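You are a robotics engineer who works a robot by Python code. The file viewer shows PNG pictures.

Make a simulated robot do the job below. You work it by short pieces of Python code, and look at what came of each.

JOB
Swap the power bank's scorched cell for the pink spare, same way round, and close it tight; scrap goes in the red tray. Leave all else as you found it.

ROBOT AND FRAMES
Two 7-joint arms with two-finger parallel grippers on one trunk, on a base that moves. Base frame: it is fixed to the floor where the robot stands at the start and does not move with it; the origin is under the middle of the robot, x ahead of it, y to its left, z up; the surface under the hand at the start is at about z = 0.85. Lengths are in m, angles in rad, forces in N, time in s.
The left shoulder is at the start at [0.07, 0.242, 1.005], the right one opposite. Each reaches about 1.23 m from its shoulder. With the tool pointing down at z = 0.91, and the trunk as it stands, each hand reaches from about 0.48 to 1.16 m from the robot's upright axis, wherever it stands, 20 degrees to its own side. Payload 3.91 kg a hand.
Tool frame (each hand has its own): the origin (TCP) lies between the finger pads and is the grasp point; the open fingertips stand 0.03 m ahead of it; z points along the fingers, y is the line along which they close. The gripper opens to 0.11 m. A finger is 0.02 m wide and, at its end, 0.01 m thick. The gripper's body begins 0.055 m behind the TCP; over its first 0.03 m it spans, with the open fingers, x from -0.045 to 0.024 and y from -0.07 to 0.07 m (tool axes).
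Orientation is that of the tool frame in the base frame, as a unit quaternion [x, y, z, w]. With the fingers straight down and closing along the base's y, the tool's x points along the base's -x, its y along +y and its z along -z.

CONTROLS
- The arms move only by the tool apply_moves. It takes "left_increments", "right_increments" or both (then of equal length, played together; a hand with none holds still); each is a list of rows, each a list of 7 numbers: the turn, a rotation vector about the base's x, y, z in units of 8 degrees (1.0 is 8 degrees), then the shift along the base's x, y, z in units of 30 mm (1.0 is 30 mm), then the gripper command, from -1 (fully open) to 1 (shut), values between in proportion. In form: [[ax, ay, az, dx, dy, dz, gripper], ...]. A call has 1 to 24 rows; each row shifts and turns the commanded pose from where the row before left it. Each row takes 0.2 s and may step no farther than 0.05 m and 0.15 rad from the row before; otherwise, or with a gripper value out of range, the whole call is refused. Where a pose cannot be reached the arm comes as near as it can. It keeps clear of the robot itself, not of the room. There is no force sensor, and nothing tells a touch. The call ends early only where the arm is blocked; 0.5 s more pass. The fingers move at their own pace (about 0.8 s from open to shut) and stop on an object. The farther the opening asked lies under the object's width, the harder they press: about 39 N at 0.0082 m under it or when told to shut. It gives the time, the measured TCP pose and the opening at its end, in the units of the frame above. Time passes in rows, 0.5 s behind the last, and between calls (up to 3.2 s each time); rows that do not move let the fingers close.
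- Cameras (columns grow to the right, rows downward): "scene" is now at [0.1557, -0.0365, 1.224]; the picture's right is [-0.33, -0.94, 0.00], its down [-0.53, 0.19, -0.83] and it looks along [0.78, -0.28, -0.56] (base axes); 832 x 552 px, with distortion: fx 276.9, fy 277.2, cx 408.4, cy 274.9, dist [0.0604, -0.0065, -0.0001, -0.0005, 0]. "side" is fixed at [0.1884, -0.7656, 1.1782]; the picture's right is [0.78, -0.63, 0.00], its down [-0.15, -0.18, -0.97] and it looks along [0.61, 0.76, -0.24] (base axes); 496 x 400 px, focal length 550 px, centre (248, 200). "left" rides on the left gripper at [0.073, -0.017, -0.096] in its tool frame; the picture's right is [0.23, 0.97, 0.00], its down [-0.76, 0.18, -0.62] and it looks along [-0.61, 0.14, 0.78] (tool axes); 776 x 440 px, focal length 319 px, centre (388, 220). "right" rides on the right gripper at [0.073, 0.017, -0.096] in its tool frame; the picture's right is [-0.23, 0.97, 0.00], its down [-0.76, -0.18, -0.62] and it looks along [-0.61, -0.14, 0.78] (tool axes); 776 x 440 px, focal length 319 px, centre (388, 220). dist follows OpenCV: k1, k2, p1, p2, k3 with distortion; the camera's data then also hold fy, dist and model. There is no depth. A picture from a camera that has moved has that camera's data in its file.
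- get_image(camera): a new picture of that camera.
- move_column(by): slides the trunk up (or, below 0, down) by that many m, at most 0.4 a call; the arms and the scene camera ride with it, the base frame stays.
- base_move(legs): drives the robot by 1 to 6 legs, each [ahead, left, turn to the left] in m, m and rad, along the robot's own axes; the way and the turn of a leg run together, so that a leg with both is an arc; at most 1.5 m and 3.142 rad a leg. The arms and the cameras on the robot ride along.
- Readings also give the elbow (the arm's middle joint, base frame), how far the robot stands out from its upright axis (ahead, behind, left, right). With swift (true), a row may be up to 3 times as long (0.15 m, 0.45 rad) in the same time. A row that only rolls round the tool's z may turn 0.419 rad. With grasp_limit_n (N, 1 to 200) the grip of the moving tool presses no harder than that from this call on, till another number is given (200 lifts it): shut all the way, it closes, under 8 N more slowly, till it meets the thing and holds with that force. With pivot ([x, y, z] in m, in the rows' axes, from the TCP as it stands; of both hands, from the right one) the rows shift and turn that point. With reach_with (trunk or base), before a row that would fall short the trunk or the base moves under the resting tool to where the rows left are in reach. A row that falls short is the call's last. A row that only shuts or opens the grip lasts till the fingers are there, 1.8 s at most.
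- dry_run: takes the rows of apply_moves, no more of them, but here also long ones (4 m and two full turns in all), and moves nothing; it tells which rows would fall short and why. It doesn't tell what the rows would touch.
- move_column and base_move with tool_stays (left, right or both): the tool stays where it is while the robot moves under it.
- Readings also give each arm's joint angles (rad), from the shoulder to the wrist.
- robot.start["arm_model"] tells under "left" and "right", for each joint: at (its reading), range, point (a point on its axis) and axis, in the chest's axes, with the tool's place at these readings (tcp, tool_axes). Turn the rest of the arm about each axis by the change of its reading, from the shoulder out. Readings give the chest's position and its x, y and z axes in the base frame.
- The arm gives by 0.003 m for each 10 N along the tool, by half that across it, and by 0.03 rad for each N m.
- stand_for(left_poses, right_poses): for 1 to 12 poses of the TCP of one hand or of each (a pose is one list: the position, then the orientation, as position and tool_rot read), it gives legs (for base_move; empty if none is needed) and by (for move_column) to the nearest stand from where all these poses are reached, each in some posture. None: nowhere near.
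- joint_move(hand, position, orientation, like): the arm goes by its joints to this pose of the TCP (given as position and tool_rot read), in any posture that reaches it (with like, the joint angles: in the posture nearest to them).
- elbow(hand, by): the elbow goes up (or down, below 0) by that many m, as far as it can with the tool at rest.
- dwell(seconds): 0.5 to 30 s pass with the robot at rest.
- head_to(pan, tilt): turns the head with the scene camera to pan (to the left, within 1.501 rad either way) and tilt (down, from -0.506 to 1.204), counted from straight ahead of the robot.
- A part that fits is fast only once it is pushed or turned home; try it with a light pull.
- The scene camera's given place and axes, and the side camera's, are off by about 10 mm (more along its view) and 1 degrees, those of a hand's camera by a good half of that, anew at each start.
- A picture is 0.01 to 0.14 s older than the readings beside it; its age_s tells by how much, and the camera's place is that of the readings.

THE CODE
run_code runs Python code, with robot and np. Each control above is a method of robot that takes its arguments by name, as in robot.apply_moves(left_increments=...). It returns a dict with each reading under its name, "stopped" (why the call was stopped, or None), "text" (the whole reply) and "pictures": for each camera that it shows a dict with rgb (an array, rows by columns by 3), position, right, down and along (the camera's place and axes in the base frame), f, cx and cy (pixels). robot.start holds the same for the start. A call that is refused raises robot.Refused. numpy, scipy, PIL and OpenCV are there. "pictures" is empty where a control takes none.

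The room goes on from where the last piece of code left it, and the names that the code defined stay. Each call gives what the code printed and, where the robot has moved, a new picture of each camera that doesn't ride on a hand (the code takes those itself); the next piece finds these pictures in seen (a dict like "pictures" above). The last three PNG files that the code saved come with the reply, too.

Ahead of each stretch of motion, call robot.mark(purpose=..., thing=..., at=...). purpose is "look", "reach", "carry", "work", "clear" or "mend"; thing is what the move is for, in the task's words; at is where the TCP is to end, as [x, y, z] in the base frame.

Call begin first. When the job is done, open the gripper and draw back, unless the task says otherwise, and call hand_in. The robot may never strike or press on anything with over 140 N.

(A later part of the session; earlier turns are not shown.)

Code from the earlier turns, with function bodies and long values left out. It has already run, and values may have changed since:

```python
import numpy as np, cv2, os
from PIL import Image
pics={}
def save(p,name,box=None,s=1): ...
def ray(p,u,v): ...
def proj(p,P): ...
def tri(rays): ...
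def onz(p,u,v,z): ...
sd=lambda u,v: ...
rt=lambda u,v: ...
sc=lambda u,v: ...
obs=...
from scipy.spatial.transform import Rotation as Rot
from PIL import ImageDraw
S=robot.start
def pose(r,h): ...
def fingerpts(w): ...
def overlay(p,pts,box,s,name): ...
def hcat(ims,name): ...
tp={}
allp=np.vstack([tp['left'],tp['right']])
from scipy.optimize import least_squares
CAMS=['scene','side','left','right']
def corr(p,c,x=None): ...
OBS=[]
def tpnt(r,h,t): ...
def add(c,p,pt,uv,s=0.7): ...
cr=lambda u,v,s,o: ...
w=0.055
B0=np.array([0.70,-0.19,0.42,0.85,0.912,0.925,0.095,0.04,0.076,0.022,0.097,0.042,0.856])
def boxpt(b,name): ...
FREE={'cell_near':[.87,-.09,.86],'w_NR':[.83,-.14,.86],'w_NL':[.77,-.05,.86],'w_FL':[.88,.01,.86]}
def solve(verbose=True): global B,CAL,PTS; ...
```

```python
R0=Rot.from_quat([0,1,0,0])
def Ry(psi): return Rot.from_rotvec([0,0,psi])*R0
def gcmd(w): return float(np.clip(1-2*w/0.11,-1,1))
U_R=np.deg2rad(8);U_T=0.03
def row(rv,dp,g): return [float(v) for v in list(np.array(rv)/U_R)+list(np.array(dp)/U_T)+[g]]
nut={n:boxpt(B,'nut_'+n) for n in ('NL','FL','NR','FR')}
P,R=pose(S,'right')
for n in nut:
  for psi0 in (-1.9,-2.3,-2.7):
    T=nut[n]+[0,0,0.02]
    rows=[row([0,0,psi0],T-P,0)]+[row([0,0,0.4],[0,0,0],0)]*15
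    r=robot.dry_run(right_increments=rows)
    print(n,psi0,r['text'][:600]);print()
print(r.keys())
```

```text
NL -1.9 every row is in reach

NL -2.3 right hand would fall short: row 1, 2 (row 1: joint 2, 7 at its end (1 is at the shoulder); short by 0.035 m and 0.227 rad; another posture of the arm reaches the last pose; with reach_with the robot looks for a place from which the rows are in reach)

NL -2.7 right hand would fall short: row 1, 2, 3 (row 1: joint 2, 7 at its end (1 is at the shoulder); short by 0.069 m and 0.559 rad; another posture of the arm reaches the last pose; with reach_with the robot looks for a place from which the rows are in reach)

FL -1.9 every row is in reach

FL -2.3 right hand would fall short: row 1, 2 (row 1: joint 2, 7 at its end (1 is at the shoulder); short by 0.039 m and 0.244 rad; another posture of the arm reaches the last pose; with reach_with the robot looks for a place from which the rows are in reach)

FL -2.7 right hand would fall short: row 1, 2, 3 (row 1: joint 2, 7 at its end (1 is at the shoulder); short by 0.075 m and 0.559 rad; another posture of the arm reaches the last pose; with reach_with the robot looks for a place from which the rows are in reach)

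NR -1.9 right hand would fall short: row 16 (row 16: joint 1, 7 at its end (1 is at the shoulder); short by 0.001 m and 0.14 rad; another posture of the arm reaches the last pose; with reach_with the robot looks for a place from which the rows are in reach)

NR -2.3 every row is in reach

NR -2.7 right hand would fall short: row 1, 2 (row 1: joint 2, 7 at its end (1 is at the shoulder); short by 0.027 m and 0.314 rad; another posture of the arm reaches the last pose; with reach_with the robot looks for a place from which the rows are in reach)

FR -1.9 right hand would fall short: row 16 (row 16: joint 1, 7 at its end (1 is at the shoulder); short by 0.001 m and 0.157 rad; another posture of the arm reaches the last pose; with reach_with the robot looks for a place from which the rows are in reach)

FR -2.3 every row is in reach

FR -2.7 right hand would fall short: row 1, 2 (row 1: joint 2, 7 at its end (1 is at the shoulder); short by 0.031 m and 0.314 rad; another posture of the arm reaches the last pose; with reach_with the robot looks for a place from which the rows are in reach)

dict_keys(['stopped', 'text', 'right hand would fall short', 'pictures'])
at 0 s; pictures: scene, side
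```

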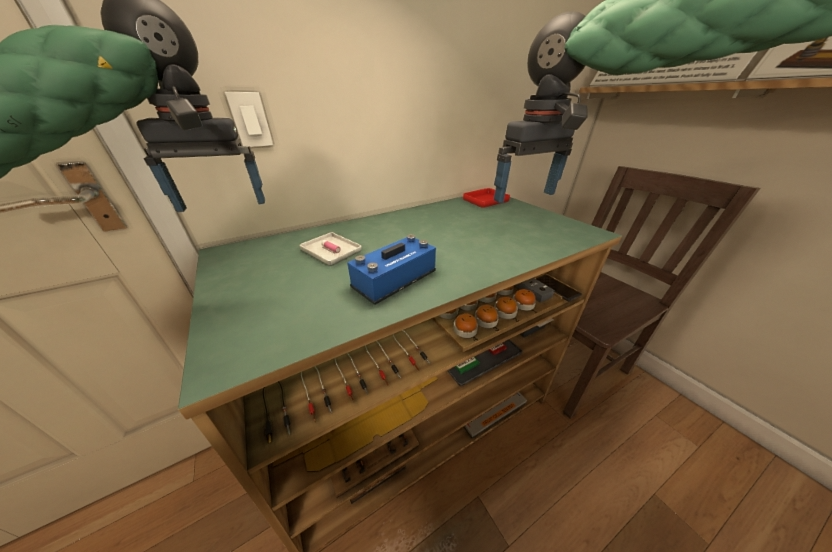

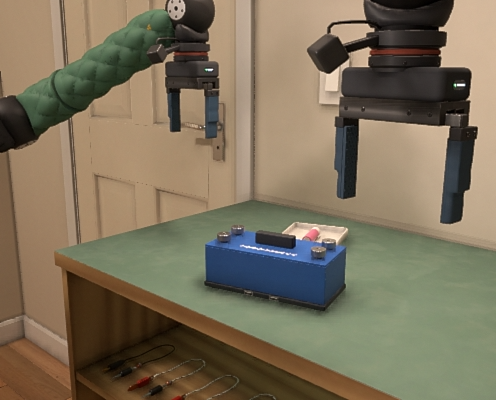

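```python
CMD={h:dict(p=pose(S,h)[0].copy(),R=pose(S,h)[1],g=-1.0,psi=0.0) for h in('left','right')}
LAST=S
def prof(n):
    if n<=2: return np.arange(1,n+1)/n
    w=np.ones(n); w[0]=w[-1]=0.5
    return np.cumsum(w)/w.sum()
def seg(h,p=None,psi=None,w=None,g=None,vmax=0.04,amax=0.145,n=None,R=None,ease=True):
    """rows from the commanded pose to a new one; updates CMD"""
    c=CMD[h]
    p=c['p'] if p is None else np.array(p,float)
    if R is not None: rv=(R*c['R'].inv()).as_rotvec()
    elif psi is not None:
        err=(Ry(c['psi'])*c['R'].inv()).as_rotvec()
        rv=np.array([0,0,psi-c['psi']])
        if np.linalg.norm(err)>0.02: rv=(Ry(psi)*c['R'].inv()).as_rotvec()
    else: rv=np.zeros(3)
    dp=p-c['p']
    if w is not None: g=gcmd(w)
    if g is None: g=c['g']
    if n is None:
        m=max(np.linalg.norm(dp)/vmax,np.linalg.norm(rv)/amax)
        n=max(1,int(np.ceil(m-1e-9)))
        if ease and n>=2: n+=1
    s=prof(n) if ease else np.arange(1,n+1)/n
    ds=np.diff(np.concatenate([[0],s]))
    rows=[row(rv*d,dp*d,g) for d in ds]
    c['p']=p.copy();c['R']=Rot.from_rotvec(rv)*c['R'];c['g']=g
    if psi is not None:c['psi']=psi
    return rows
def show(r,hs=('right',)):
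    print('t',r['t'],'stopped',r['stopped'])
    for h in hs:
        P,R=pose(r,h)
        print(h,P,'err mm',(P-CMD[h]['p'])*1000,'rot err',(R*CMD[h]['R'].inv()).as_rotvec(),'w',r[h+'_width'],'q',r[h+'_joint angles'])
def run(h,rows,**k):
    global LAST
    for i in range(0,len(rows),24):
        r=robot.apply_moves(**{h+'_increments':rows[i:i+24]},**k); LAST=r
        if r['stopped']: print(r['text']);break
    show(r,(h,));return r
SHOT={}
def shot(c,name=None):
    r=robot.get_image(camera=c);p=r['pictures'][c]
    if name:SHOT[name]=(c,p)
    return p
def mark(pu,th,at): robot.mark(purpose=pu,thing=th,at=[round(float(v),4) for v in at])
T=np.array([*nut['NR'][:2],0.985])
mark('reach','near right thumb nut of the power bank',[*nut['NR'][:2],0.95])
r=run('right',seg('right',T,psi=-2.05,w=0.034))
print(r['text'])
p=shot('right','r1')
def allbox(b): return [boxpt(b,k+'_'+n) for k in('nut','top') for n in ('NL','FL','NR','FR')]
overlay(corr(p,'right'),allbox(B),(0,0,776,440),2,'a.png')
```

```text
t 4.4 stopped None
right [ 0.7045 -0.2745  0.986 ] err mm [-2.8042  1.2454  1.    ] rot err [0.0061 0.0029 0.005 ] w 0.0337 q [-0.586, 2.435, 0.613, 1.939, 2.183, -1.197, 2.806]
t: 4.4
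left_position: [0.7514, 0.095, 1.0759]
left_tool_rot: [0.0, 1.0, 0.001, -0.001]
left_width: 0.1101
left_joint angles: [1.642, 0.56, -1.148, 1.719, -1.44, 2.014, -1.941]
left_elbow: [0.5449, 0.5001, 1.0543]
right_position: [0.7045, -0.2745, 0.986]
right_tool_rot: [0.853, 0.521, 0.0, -0.002]
right_width: 0.0337
right_joint angles: [-0.586, 2.435, 0.613, 1.939, 2.183, -1.197, 2.806]
right_elbow: [0.3314, -0.5791, 1.3448]
right joints allow a turn about the tool's z of: [0.175, -5.934]
trunk travel left (down, up): [-0.45, 0.49]
robot x, y, heading: [-0.003, -0.0007, 0.002]
stands out: [0.811, 0.27, 0.594, 0.678]
chest position: [0.0098, -0.0008, 1.0049]
chest axes: [[1.0, 0.0001, -0.0095], [-0.0001, 1.0, 0.0009], [0.0095, -0.0009, 1.0]]
head pan, tilt: [-0.342, 0.59]
at 4 s; pictures: scene, side, a.png
```

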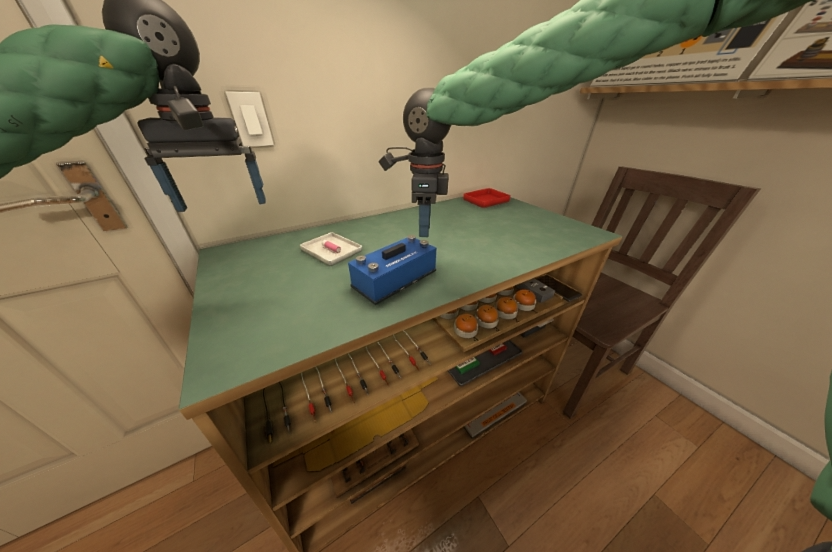

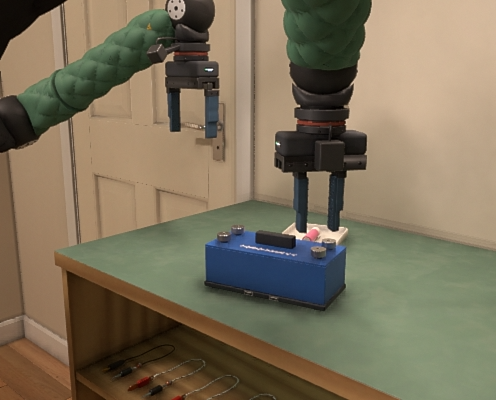

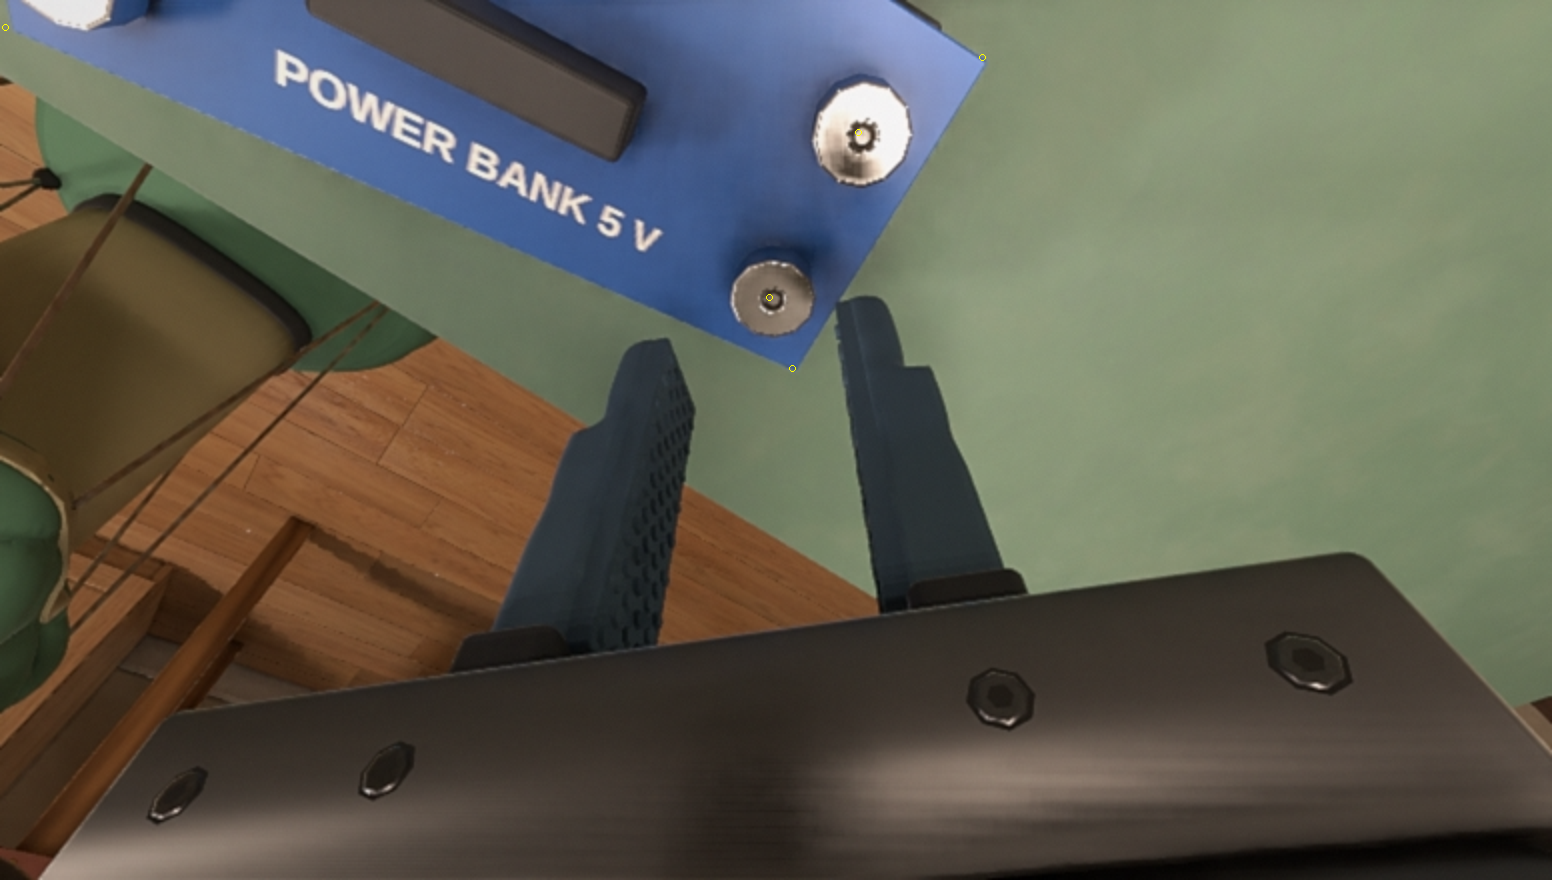

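```python
r=robot.get_image(camera='right');print(r['text']);p=r['pictures']['right'];SHOT['r1']=('right',p)
hcat([overlay(corr(p,'right'),allbox(B),(350,110,440,200),8,None),overlay(corr(p,'right'),allbox(B),(400,15,500,105),8,None)],'a.png')
overlay(corr(p,'right'),[],(290,130,480,230),8,'b.png')
```

```text
taken
at 4 s; pictures: a.png, b.png
```

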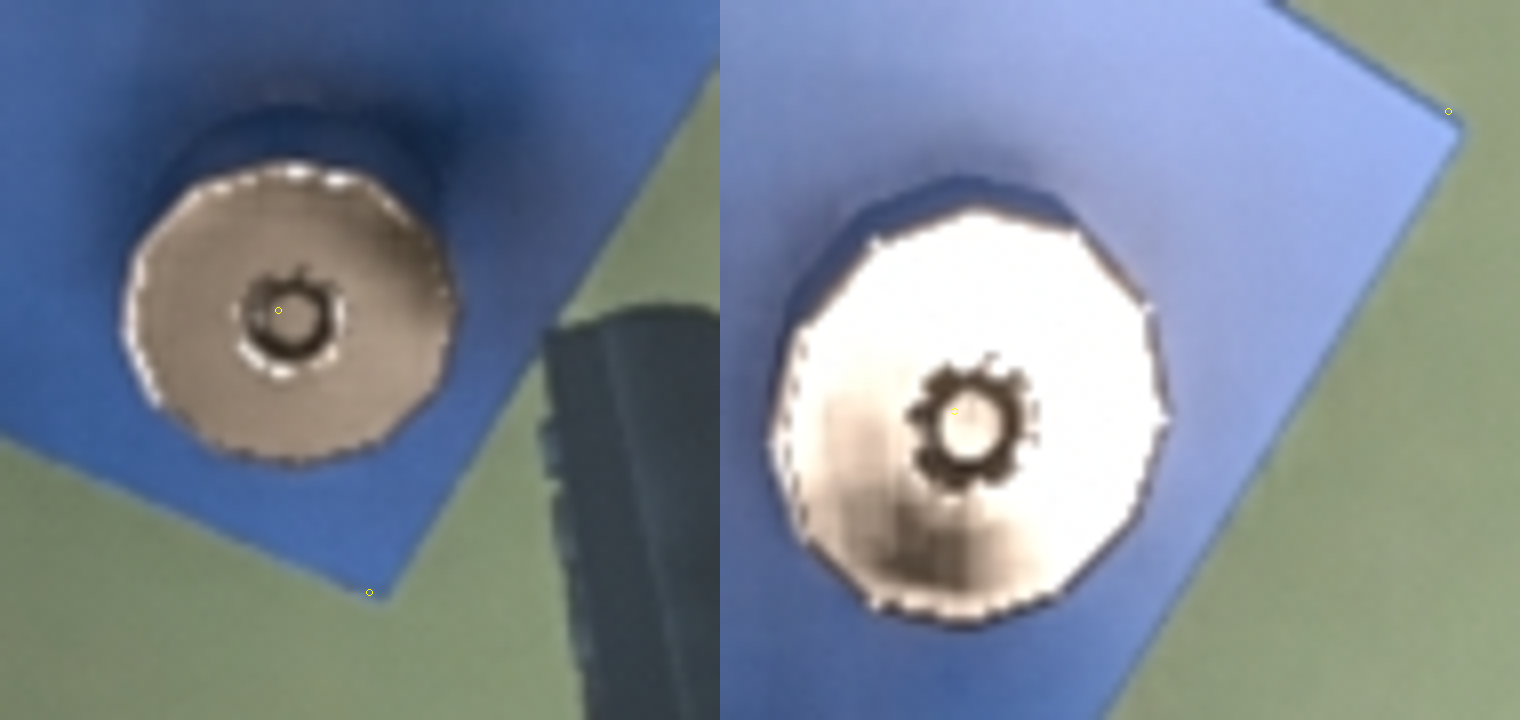

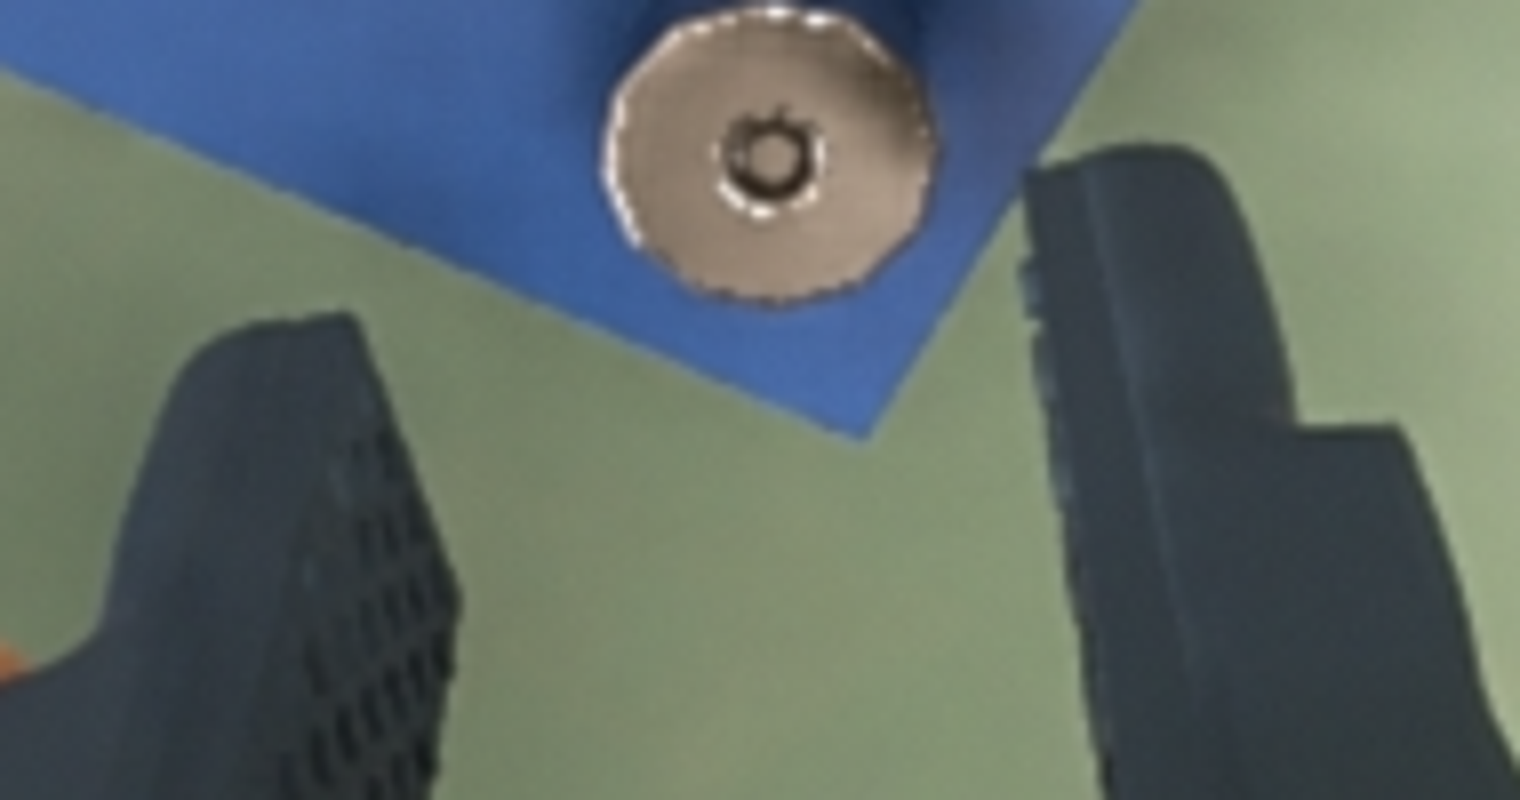

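```python
def camT(p):
    Rm=np.column_stack([p['right'],p['down'],p['along']]);return np.array(p['position']),Rot.from_matrix(Rm)
MOUNT={}
for h in('left','right'):
    P,R=pose(S,h);Pc,Rc=camT(pics[h]);MOUNT[h]=(R.inv().apply(Pc-P),R.inv()*Rc);print(MOUNT[h][0],MOUNT[h][1].as_matrix().T)
def tcp_of(p,h):
    Pc,Rc=camT(p);R=Rc*MOUNT[h][1].inv();return Pc-R.apply(MOUNT[h][0]),R
P,R=tcp_of(p,'right');print(P,(R*CMD['right']['R'].inv()).as_rotvec(),P-CMD['right']['p'])
add('right',p,'nut_NR',cr(291,314,8,(350,110)),0.4);add('right',p,'top_NR',cr(383,604,8,(350,110)),0.4)
add('right',p,'nut_FR',cr(970-720,418,8,(400,15)),0.4);add('right',p,'top_FR',cr(1468-720,125,8,(400,15)),0.4)
w=0.0337/2
for t,uv in [([.01,-w,.03],cr(352,312,8,(290,130))),([-.01,-w,.03],cr(463,598,8,(290,130))),([.01,w,.03],cr(1022,170,8,(290,130)))]: add('right',p,P+R.apply(t),uv,0.7)
solve()
q=corr(p,'right')
a=onz(q,*cr(122,318,8,(350,110)),B[5]);b=onz(q,*cr(460,310,8,(350,110)),B[5]);print('dia',np.linalg.norm(a-b),(a+b)/2)
a=onz(q,*cr(258,318,8,(350,110)),B[5]);b=onz(q,*cr(333,314,8,(350,110)),B[5]);print('bore',np.linalg.norm(a-b))
```

```text
[ 0.0727 -0.0177 -0.0949] [[ 0.2284  0.9736  0.0013]
 [-0.7619  0.1795 -0.6224]
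 [-0.6062  0.1412  0.7827]]
[ 0.073   0.0171 -0.094 ] [[-0.228   0.9737  0.0013]
 [-0.7629 -0.1778 -0.6216]
 [-0.605  -0.1427  0.7834]]
[ 0.7053 -0.2757  0.9868] [0.0014 0.0044 0.0058] [-0.002   0.      0.0018]
right [ 0.6098 -0.5103  1.0373] [-0.4311 -1.0225]
right [ 0.6298 -0.5103  1.0373] [0.438  1.2908]
right [ 0.6298 -0.4003  1.0375] [-0.1725  1.2934]
left [0.7615 0.1501 1.0457] [-0.5898  1.4434]
side [ 0.6098 -0.5103  1.0373] [-1.0042 -0.0836]
scene [0.7415 0.0401 1.0455] [-0.9472  0.2081]
right [ 0.6947 -0.2592  0.9568] [ 1.1765 -1.2593]
right [ 0.6856 -0.277   0.9569] [1.5251 1.1919]
right [ 0.7247 -0.2745  0.9568] [-2.2081 -0.0454]
{'scene': array([ 0.0024, -0.0145,  0.0201,  0.0073,  0.0039,  0.0126]), 'side': array([-0.0014,  0.007 ,  0.0018, -0.0028,  0.0018, -0.0024]), 'left': array([-0.0025, -0.0002,  0.002 , -0.0062, -0.007 ,  0.0087]), 'right': array([ 0.0026, -0.0014,  0.0079, -0.    ,  0.0061, -0.0043])}
B [ 0.6975 -0.2004  0.4061  0.8539  0.9169  0.9294  0.0927  0.0435  0.074
  0.0209  0.0943  0.0458  0.8589]
sig [0.0003 0.0004 0.0032 0.0009 0.0006 0.0005 0.0004 0.0002 0.0004 0.0001
 0.0005 0.0007 0.0012]
{'cell_near': array([ 0.8698, -0.0935,  0.8621]), 'w_NR': array([ 0.865 , -0.157 ,  0.8632]), 'w_NL': array([ 0.8137, -0.0655,  0.8636]), 'w_FL': array([ 0.931 , -0.0008,  0.8642])}
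NL [ 0.6491 -0.1407  0.9294]
FL [ 0.6875 -0.1242  0.9294]
NR [ 0.7075 -0.2766  0.9294]
FR [ 0.7459 -0.2601  0.9294]
dia 0.020752050257022998 [ 0.7076 -0.2766  0.9294]
bore 0.0046136457005859
at 4 s; pictures: none, as the robot has not moved
```

```python
NOM={'right':dict(position=np.array([0.073,0.017,-0.096]),right=np.array([-0.228,0.9737,0.0]),down=np.array([-0.7625,-0.1785,-0.622]),along=np.array([-0.6056,-0.1418,0.783]),f=319.,cx=388.,cy=220.),
     'left':dict(position=np.array([0.073,-0.017,-0.096]),right=np.array([0.228,0.9737,0.0]),down=np.array([-0.7625,0.1785,-0.622]),along=np.array([-0.6056,0.1418,0.783]),f=319.,cx=388.,cy=220.)}
PAD={'right':[((1,-1,.11),cr(358,183,7,(200,160))),((-1,-1,.11),cr(496,415,7,(200,160))),((1,1,.11),cr(165,187,7,(490,105))),((-1,1,.11),cr(162,483,7,(490,105))),
 ((1,-1,.0337),cr(352,312,8,(290,130))),((-1,-1,.0337),cr(463,598,8,(290,130))),((1,1,.0337),cr(1022,170,8,(290,130)))],
 'left':[((1,-1,.11),cr(494,166,7,(200,105))),((-1,-1,.11),cr(494,462,7,(200,105))),((1,1,.11),cr(288,141,7,(480,160))),((-1,1,.11),cr(158,367,7,(480,160)))]}
def fitmount():
    def res(x):
        r=[]
        for i,h in enumerate(('right','left')):
            q=corr(NOM[h],h,x[6*i:6*i+6])
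            for (sx,sy,w),uv in PAD[h]: r.append((proj(q,[sx*x[12],sy*(w/2+x[13]),0.03+x[14]])-uv)/0.4)
            r.append(x[6*i:6*i+3]/0.005);r.append(x[6*i+3:6*i+6]/0.008)
        r.append([(x[12]-.01)/.001,x[13]/.001,x[14]/0.0005])
        return np.concatenate(r)
    s=least_squares(res,np.r_[np.zeros(12),.01,0,0],x_scale=.01)
    print(s.x);print((s.fun*0.4)[:14]);print('sig',np.sqrt(np.diag(np.linalg.inv(s.jac.T@s.jac))))
    return {h:corr(NOM[h],h,s.x[6*i:6*i+6]) for i,h in enumerate(('right','left'))}
TC=fitmount()
a=onz(TC['right'],*cr(122,318,8,(350,110)),0.0565);b=onz(TC['right'],*cr(460,310,8,(350,110)),0.0565);print(np.linalg.norm(a-b))
for z in (0.055,0.0565,0.058):print(onz(TC['right'],*cr(291,314,8,(350,110)),z))
```

```text
[ 0.0025 -0.0027  0.0067 -0.003   0.0064 -0.0035 -0.0052  0.0006  0.0007
 -0.0002  0.003   0.0124  0.0097  0.0011 -0.0001]
[ 0.1583 -0.3446  0.1688  0.306   0.2421 -0.1054 -0.1892 -0.1253 -0.0363
 -0.2654 -0.1722  0.3521 -0.1695  0.2239]
sig [0.0007 0.001  0.0006 0.0068 0.0046 0.0019 0.0012 0.0011 0.0006 0.0071
 0.0069 0.0021 0.0001 0.0002 0.0005]
0.02098008345935202
[0.0016 0.0029 0.055 ]
[0.0008 0.0028 0.0565]
[0.0001 0.0026 0.058 ]
at 4 s; pictures: none, as the robot has not moved
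```

```python
def circle(c,r,n=24): return [np.array(c)+[r*np.cos(a),r*np.sin(a),0] for a in np.linspace(0,2*np.pi,n,endpoint=False)]
T=CMD['right']['p']+[0.0027,-0.0008,-0.0352]
mark('reach','near right thumb nut of the power bank',T)
r=run('right',seg('right',T,n=4))
p=shot('right','r2');print(tcp_of(p,'right')[0])
q=dict(TC['right'],rgb=p['rgb'])
ps=shot('side')
hcat([overlay(q,circle([0,0,0.021],0.0105)+[[0,0,.021]],(310,135,460,255),6,None),overlay(ps,[],(285,210,355,290),9,None)],'a.png')
```

```text
t 5.7 stopped None
right [ 0.7079 -0.276   0.9505] err mm [-2.1042  0.5454  0.7   ] rot err [0.0051 0.0046 0.005 ] w 0.0337 q [-0.623, 2.44, 0.592, 1.953, 2.15, -1.143, 2.819]
[ 0.7078 -0.2763  0.9513]
at 6 s; pictures: scene, side, a.png
```

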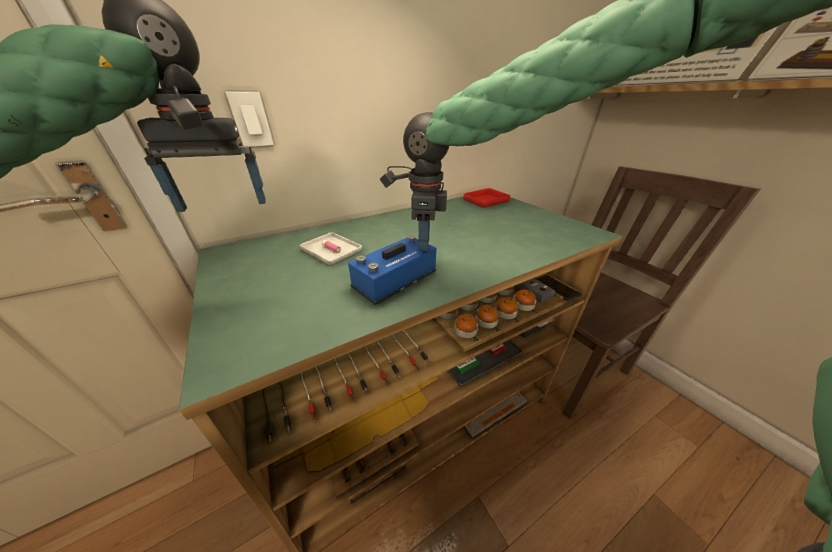

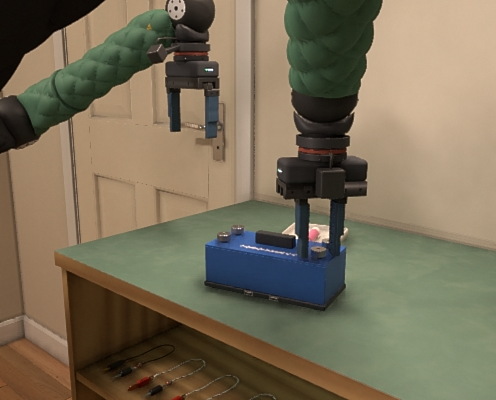

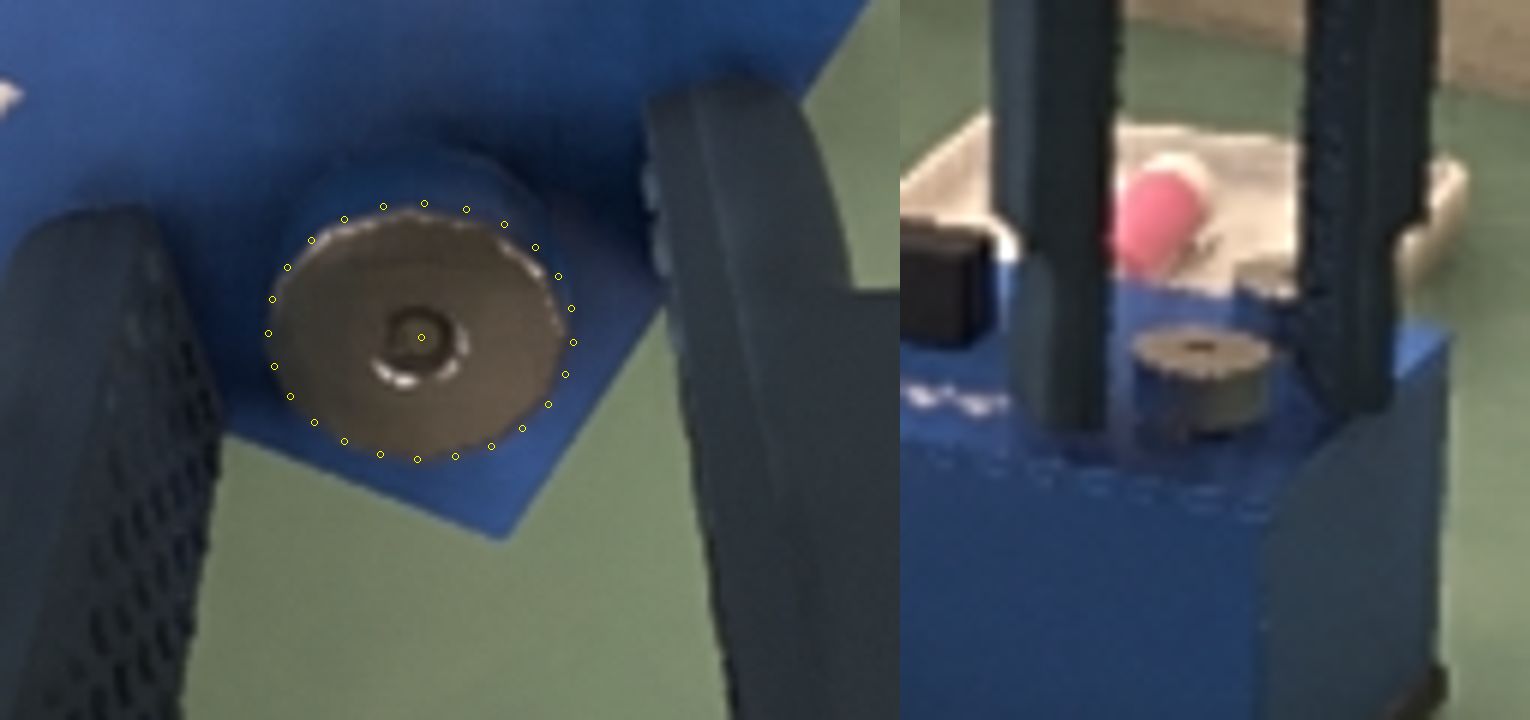

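```python
before=shot('side')
mark('work','unscrew the near right thumb nut',CMD['right']['p'])
rows=seg('right',w=0.008)+seg('right',psi=-1.80,n=2)
r=run('right',rows)
p=shot('right','r3')
q=dict(TC['right'],rgb=p['rgb'])
ps=shot('side')
hcat([overlay(q,circle([0,0,0.021],0.0105)+[[0,0,.021]],(310,135,460,255),5,None),overlay(corr(ps,'side'),allbox(B),(195,210,355,320),5,None)],'a.png')
overlay(corr(p,'right'),allbox(B),(0,0,776,440),2,'b.png')
```

```text
t 6.9 stopped None
right [ 0.7079 -0.2755  0.9509] err mm [-2.1042  1.0454  1.1   ] rot err [ 0.0024  0.0015 -0.0018] w 0.0194 q [-0.649, 2.41, 0.637, 1.955, 2.117, -1.176, 2.601]
at 7 s; pictures: scene, side, a.png, b.png
```

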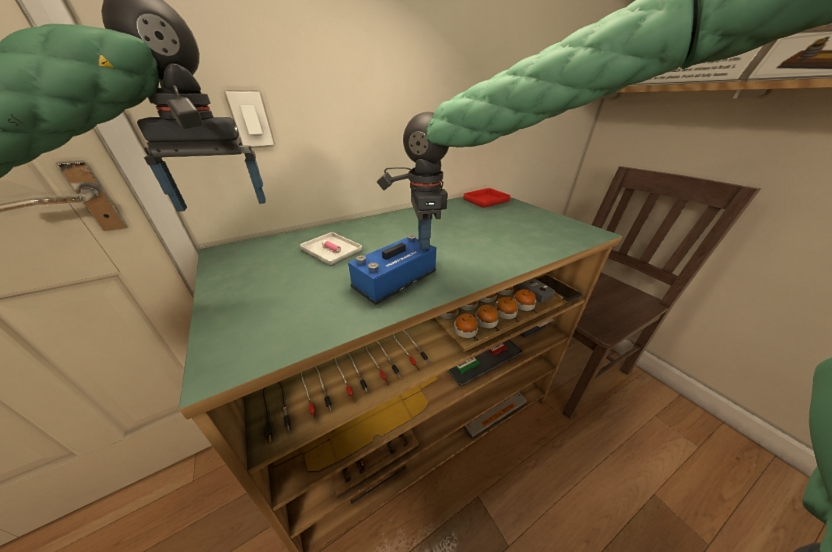

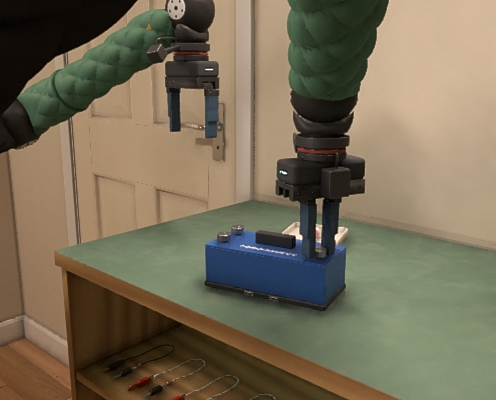

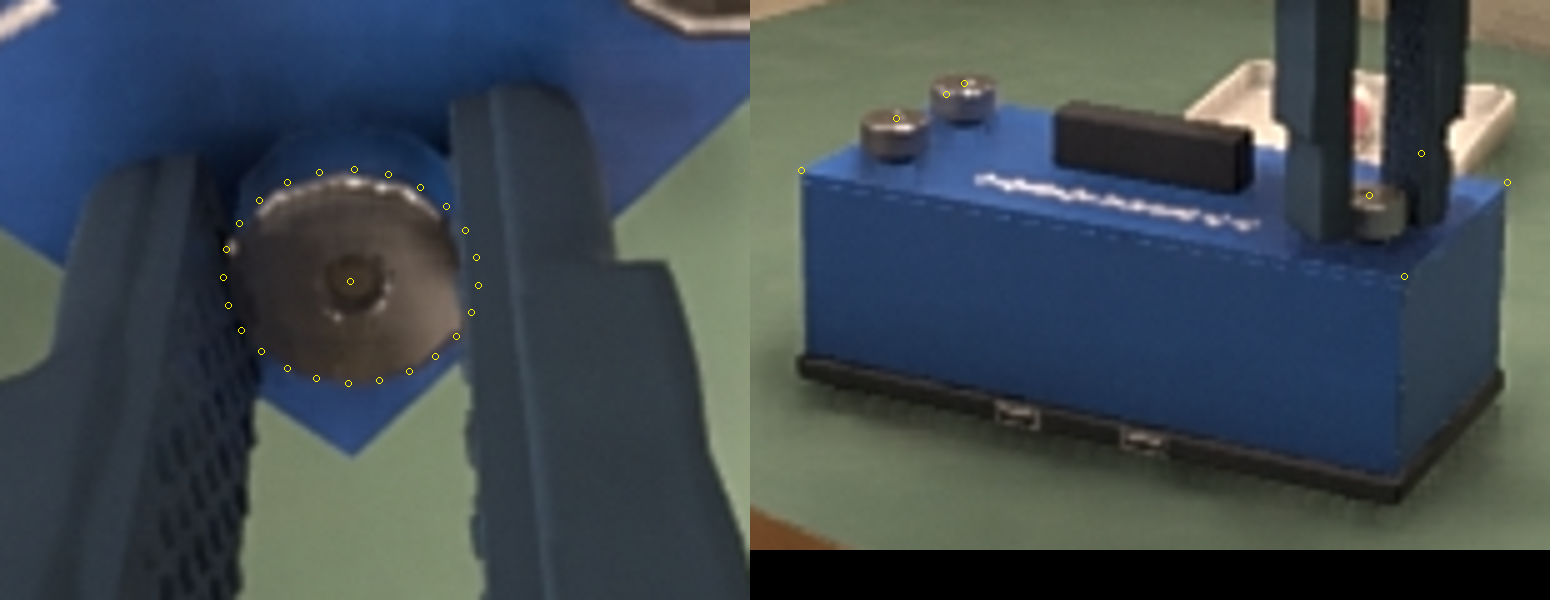

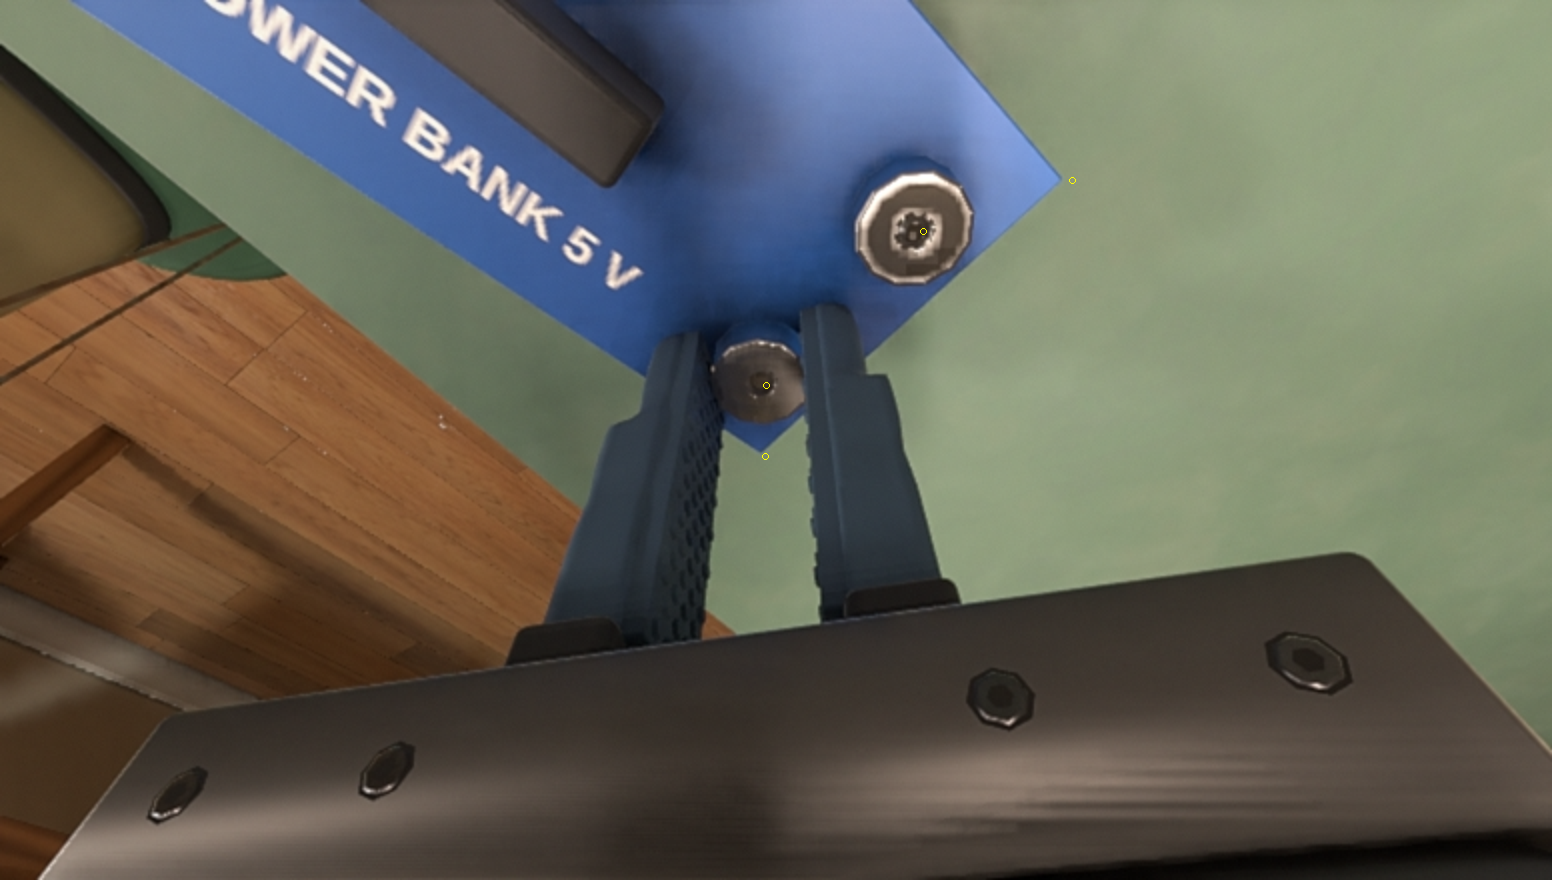

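```python
import copy
sv=copy.deepcopy(CMD)
rows=seg('right',p=CMD['right']['p']+[0,0,0.001],psi=3.55,amax=0.39)
try:
    r=run('right',rows)
except robot.Refused as e:
    print('refused',e);CMD=sv
    r=run('right',seg('right',psi=3.55,amax=0.39))
print(r['text'])
def look(name,h='right',z=0.021):
    p=shot(h,name)
    q=dict(TC[h],rgb=p['rgb'])
    ps=shot('side',name+'s')
    hcat([overlay(q,circle([0,0,z],0.0105)+[[0,0,z]],(310,135,460,255),5,None),overlay(corr(ps,'side'),allbox(B),(195,210,355,320),5,None)],'a.png')
    return p
p=look('r4')
overlay(corr(p,'right'),allbox(B),(0,0,776,440),2,'b.png')
```

```text
t 10.3 stopped None
right [ 0.708  -0.2751  0.9518] err mm [-2.0042  1.4454  1.    ] rot err [-0.0005 -0.0058  0.0044] w 0.0194 q [-0.883, 2.257, 0.979, 1.955, 1.937, -1.393, -2.642]
t: 10.3
left_position: [0.7509, 0.0938, 1.0764]
left_tool_rot: [0.0, 1.0, 0.001, -0.001]
left_width: 0.1101
left_joint angles: [1.642, 0.56, -1.147, 1.721, -1.44, 2.014, -1.941]
left_elbow: [0.5448, 0.5024, 1.0536]
right_position: [0.708, -0.2751, 0.9518]
right_tool_rot: [0.979, 0.205, 0.002, 0.002]
right_width: 0.0194
right_joint angles: [-0.883, 2.257, 0.979, 1.955, 1.937, -1.393, -2.642]
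right_elbow: [0.3663, -0.6419, 1.2231]
right joints allow a turn about the tool's z of: [5.76, -0.349]
trunk travel left (down, up): [-0.45, 0.49]
robot x, y, heading: [-0.003, -0.0007, 0.002]
stands out: [0.811, 0.27, 0.594, 0.74]
chest position: [0.0107, -0.0023, 1.0041]
chest axes: [[0.9999, -0.0001, -0.0104], [0.0001, 1.0, 0.0016], [0.0104, -0.0016, 0.9999]]
head pan, tilt: [-0.342, 0.59]
at 10 s; pictures: scene, side, a.png, b.png
```

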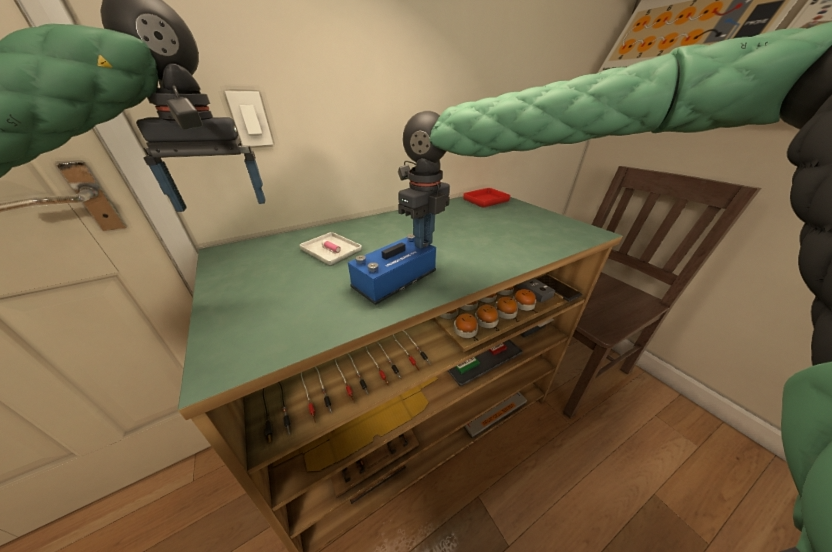

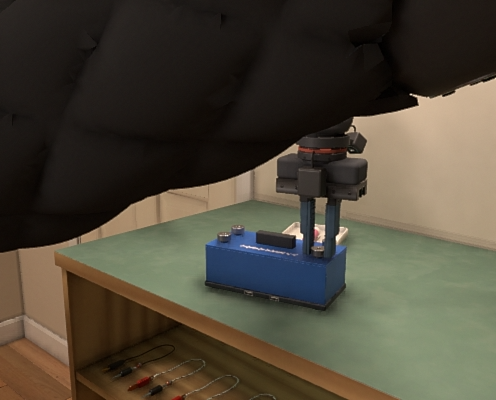

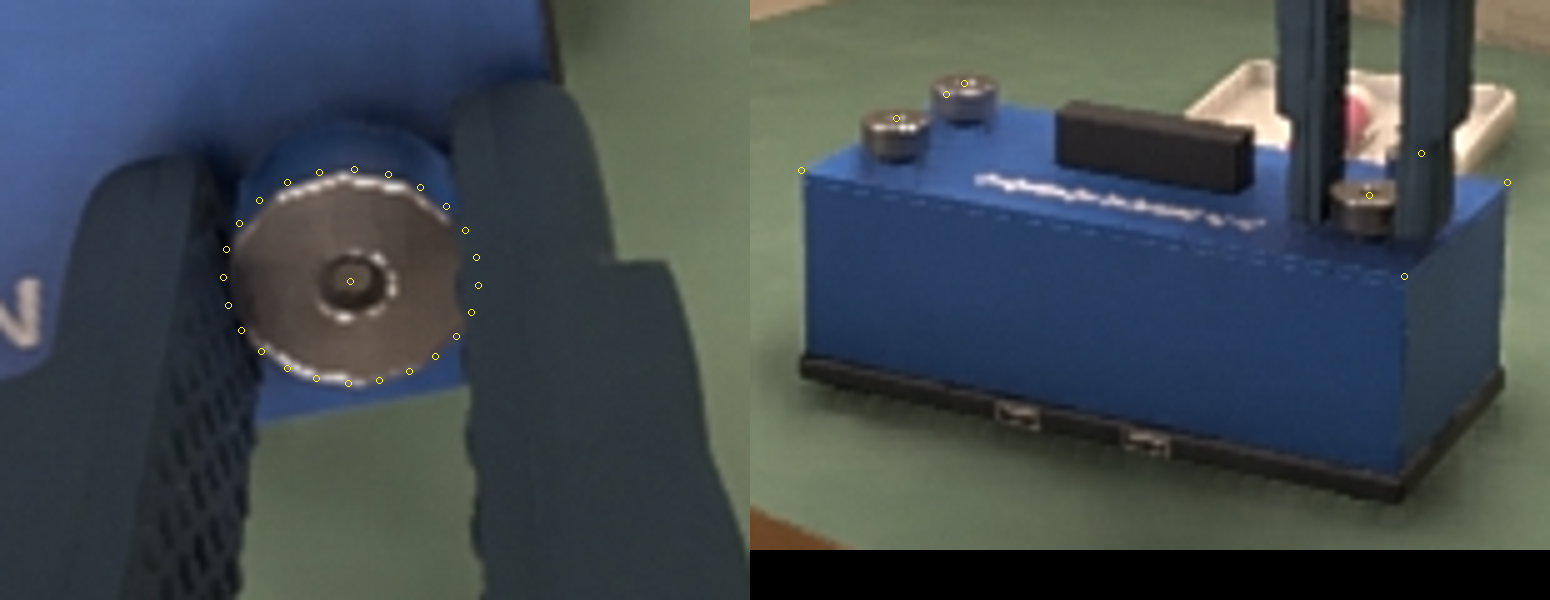

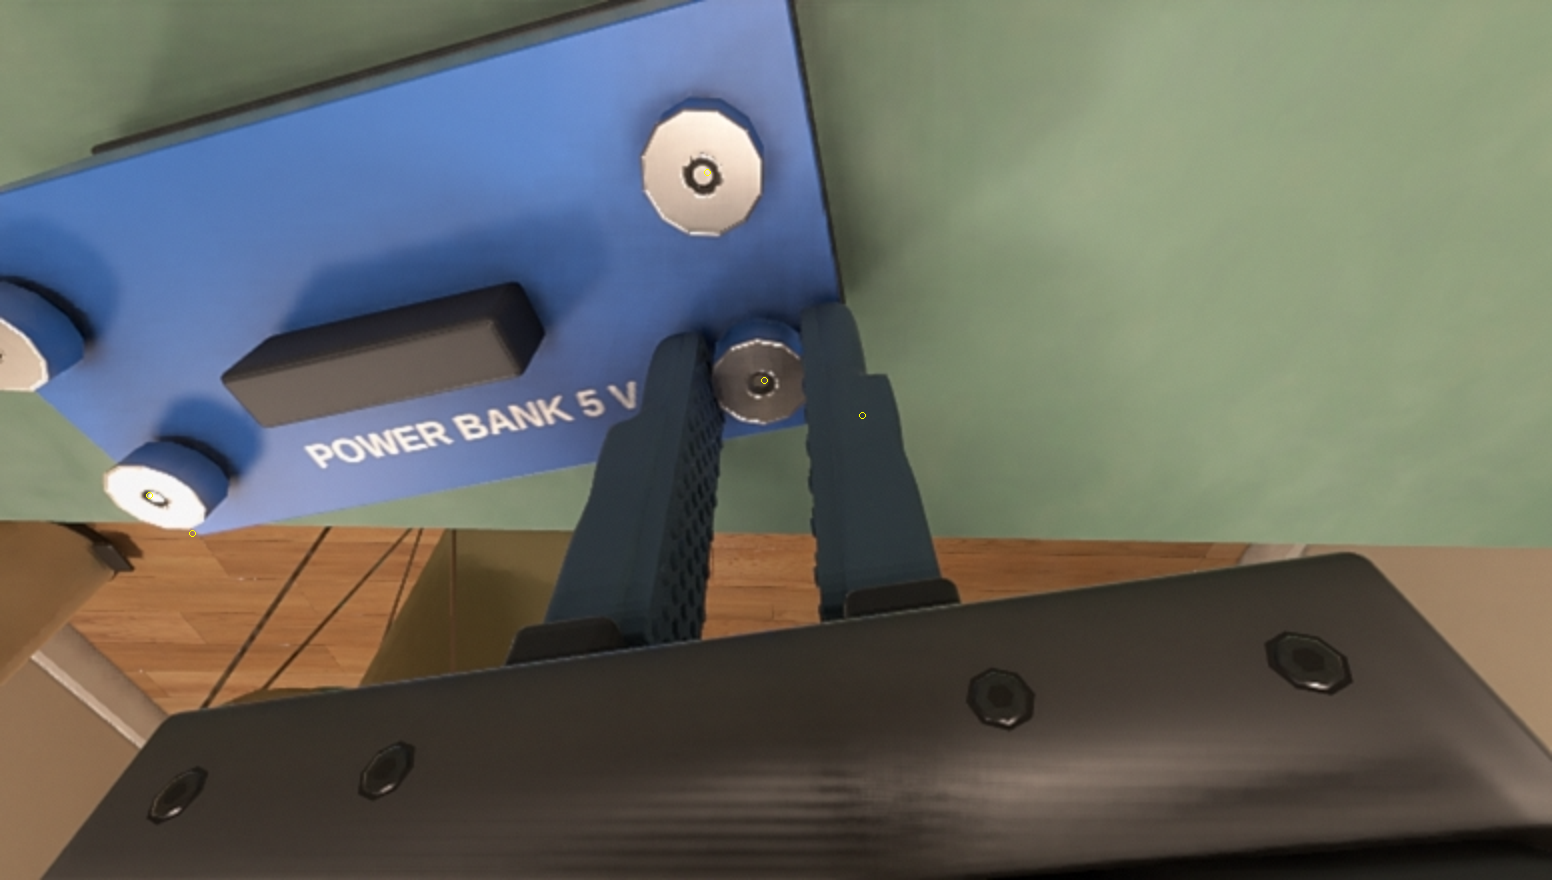

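```python
def enh(p,box,s,gain=2.0):
    a=np.clip(p['rgb'].astype(float)*gain,0,255).astype(np.uint8)
    im=Image.fromarray(a).crop(box);return im.resize((int(im.width*s),int(im.height*s)),Image.BICUBIC)
hcat([enh(SHOT[k][1],(355,155,407,217),10) for k in('r2','r3','r4')],'a.png')
hcat([enh(k,(300,235,340,270),18,1.5) for k in(pics['side'],SHOT['r4s'][1])],'b.png')
hcat([enh(SHOT['r4'][1],(310,40,395,130),8,1),enh(SHOT['r4'][1],(40,205,130,275),8,1)],'c.png')
```

```text
at 10 s; pictures: a.png, b.png, c.png
```

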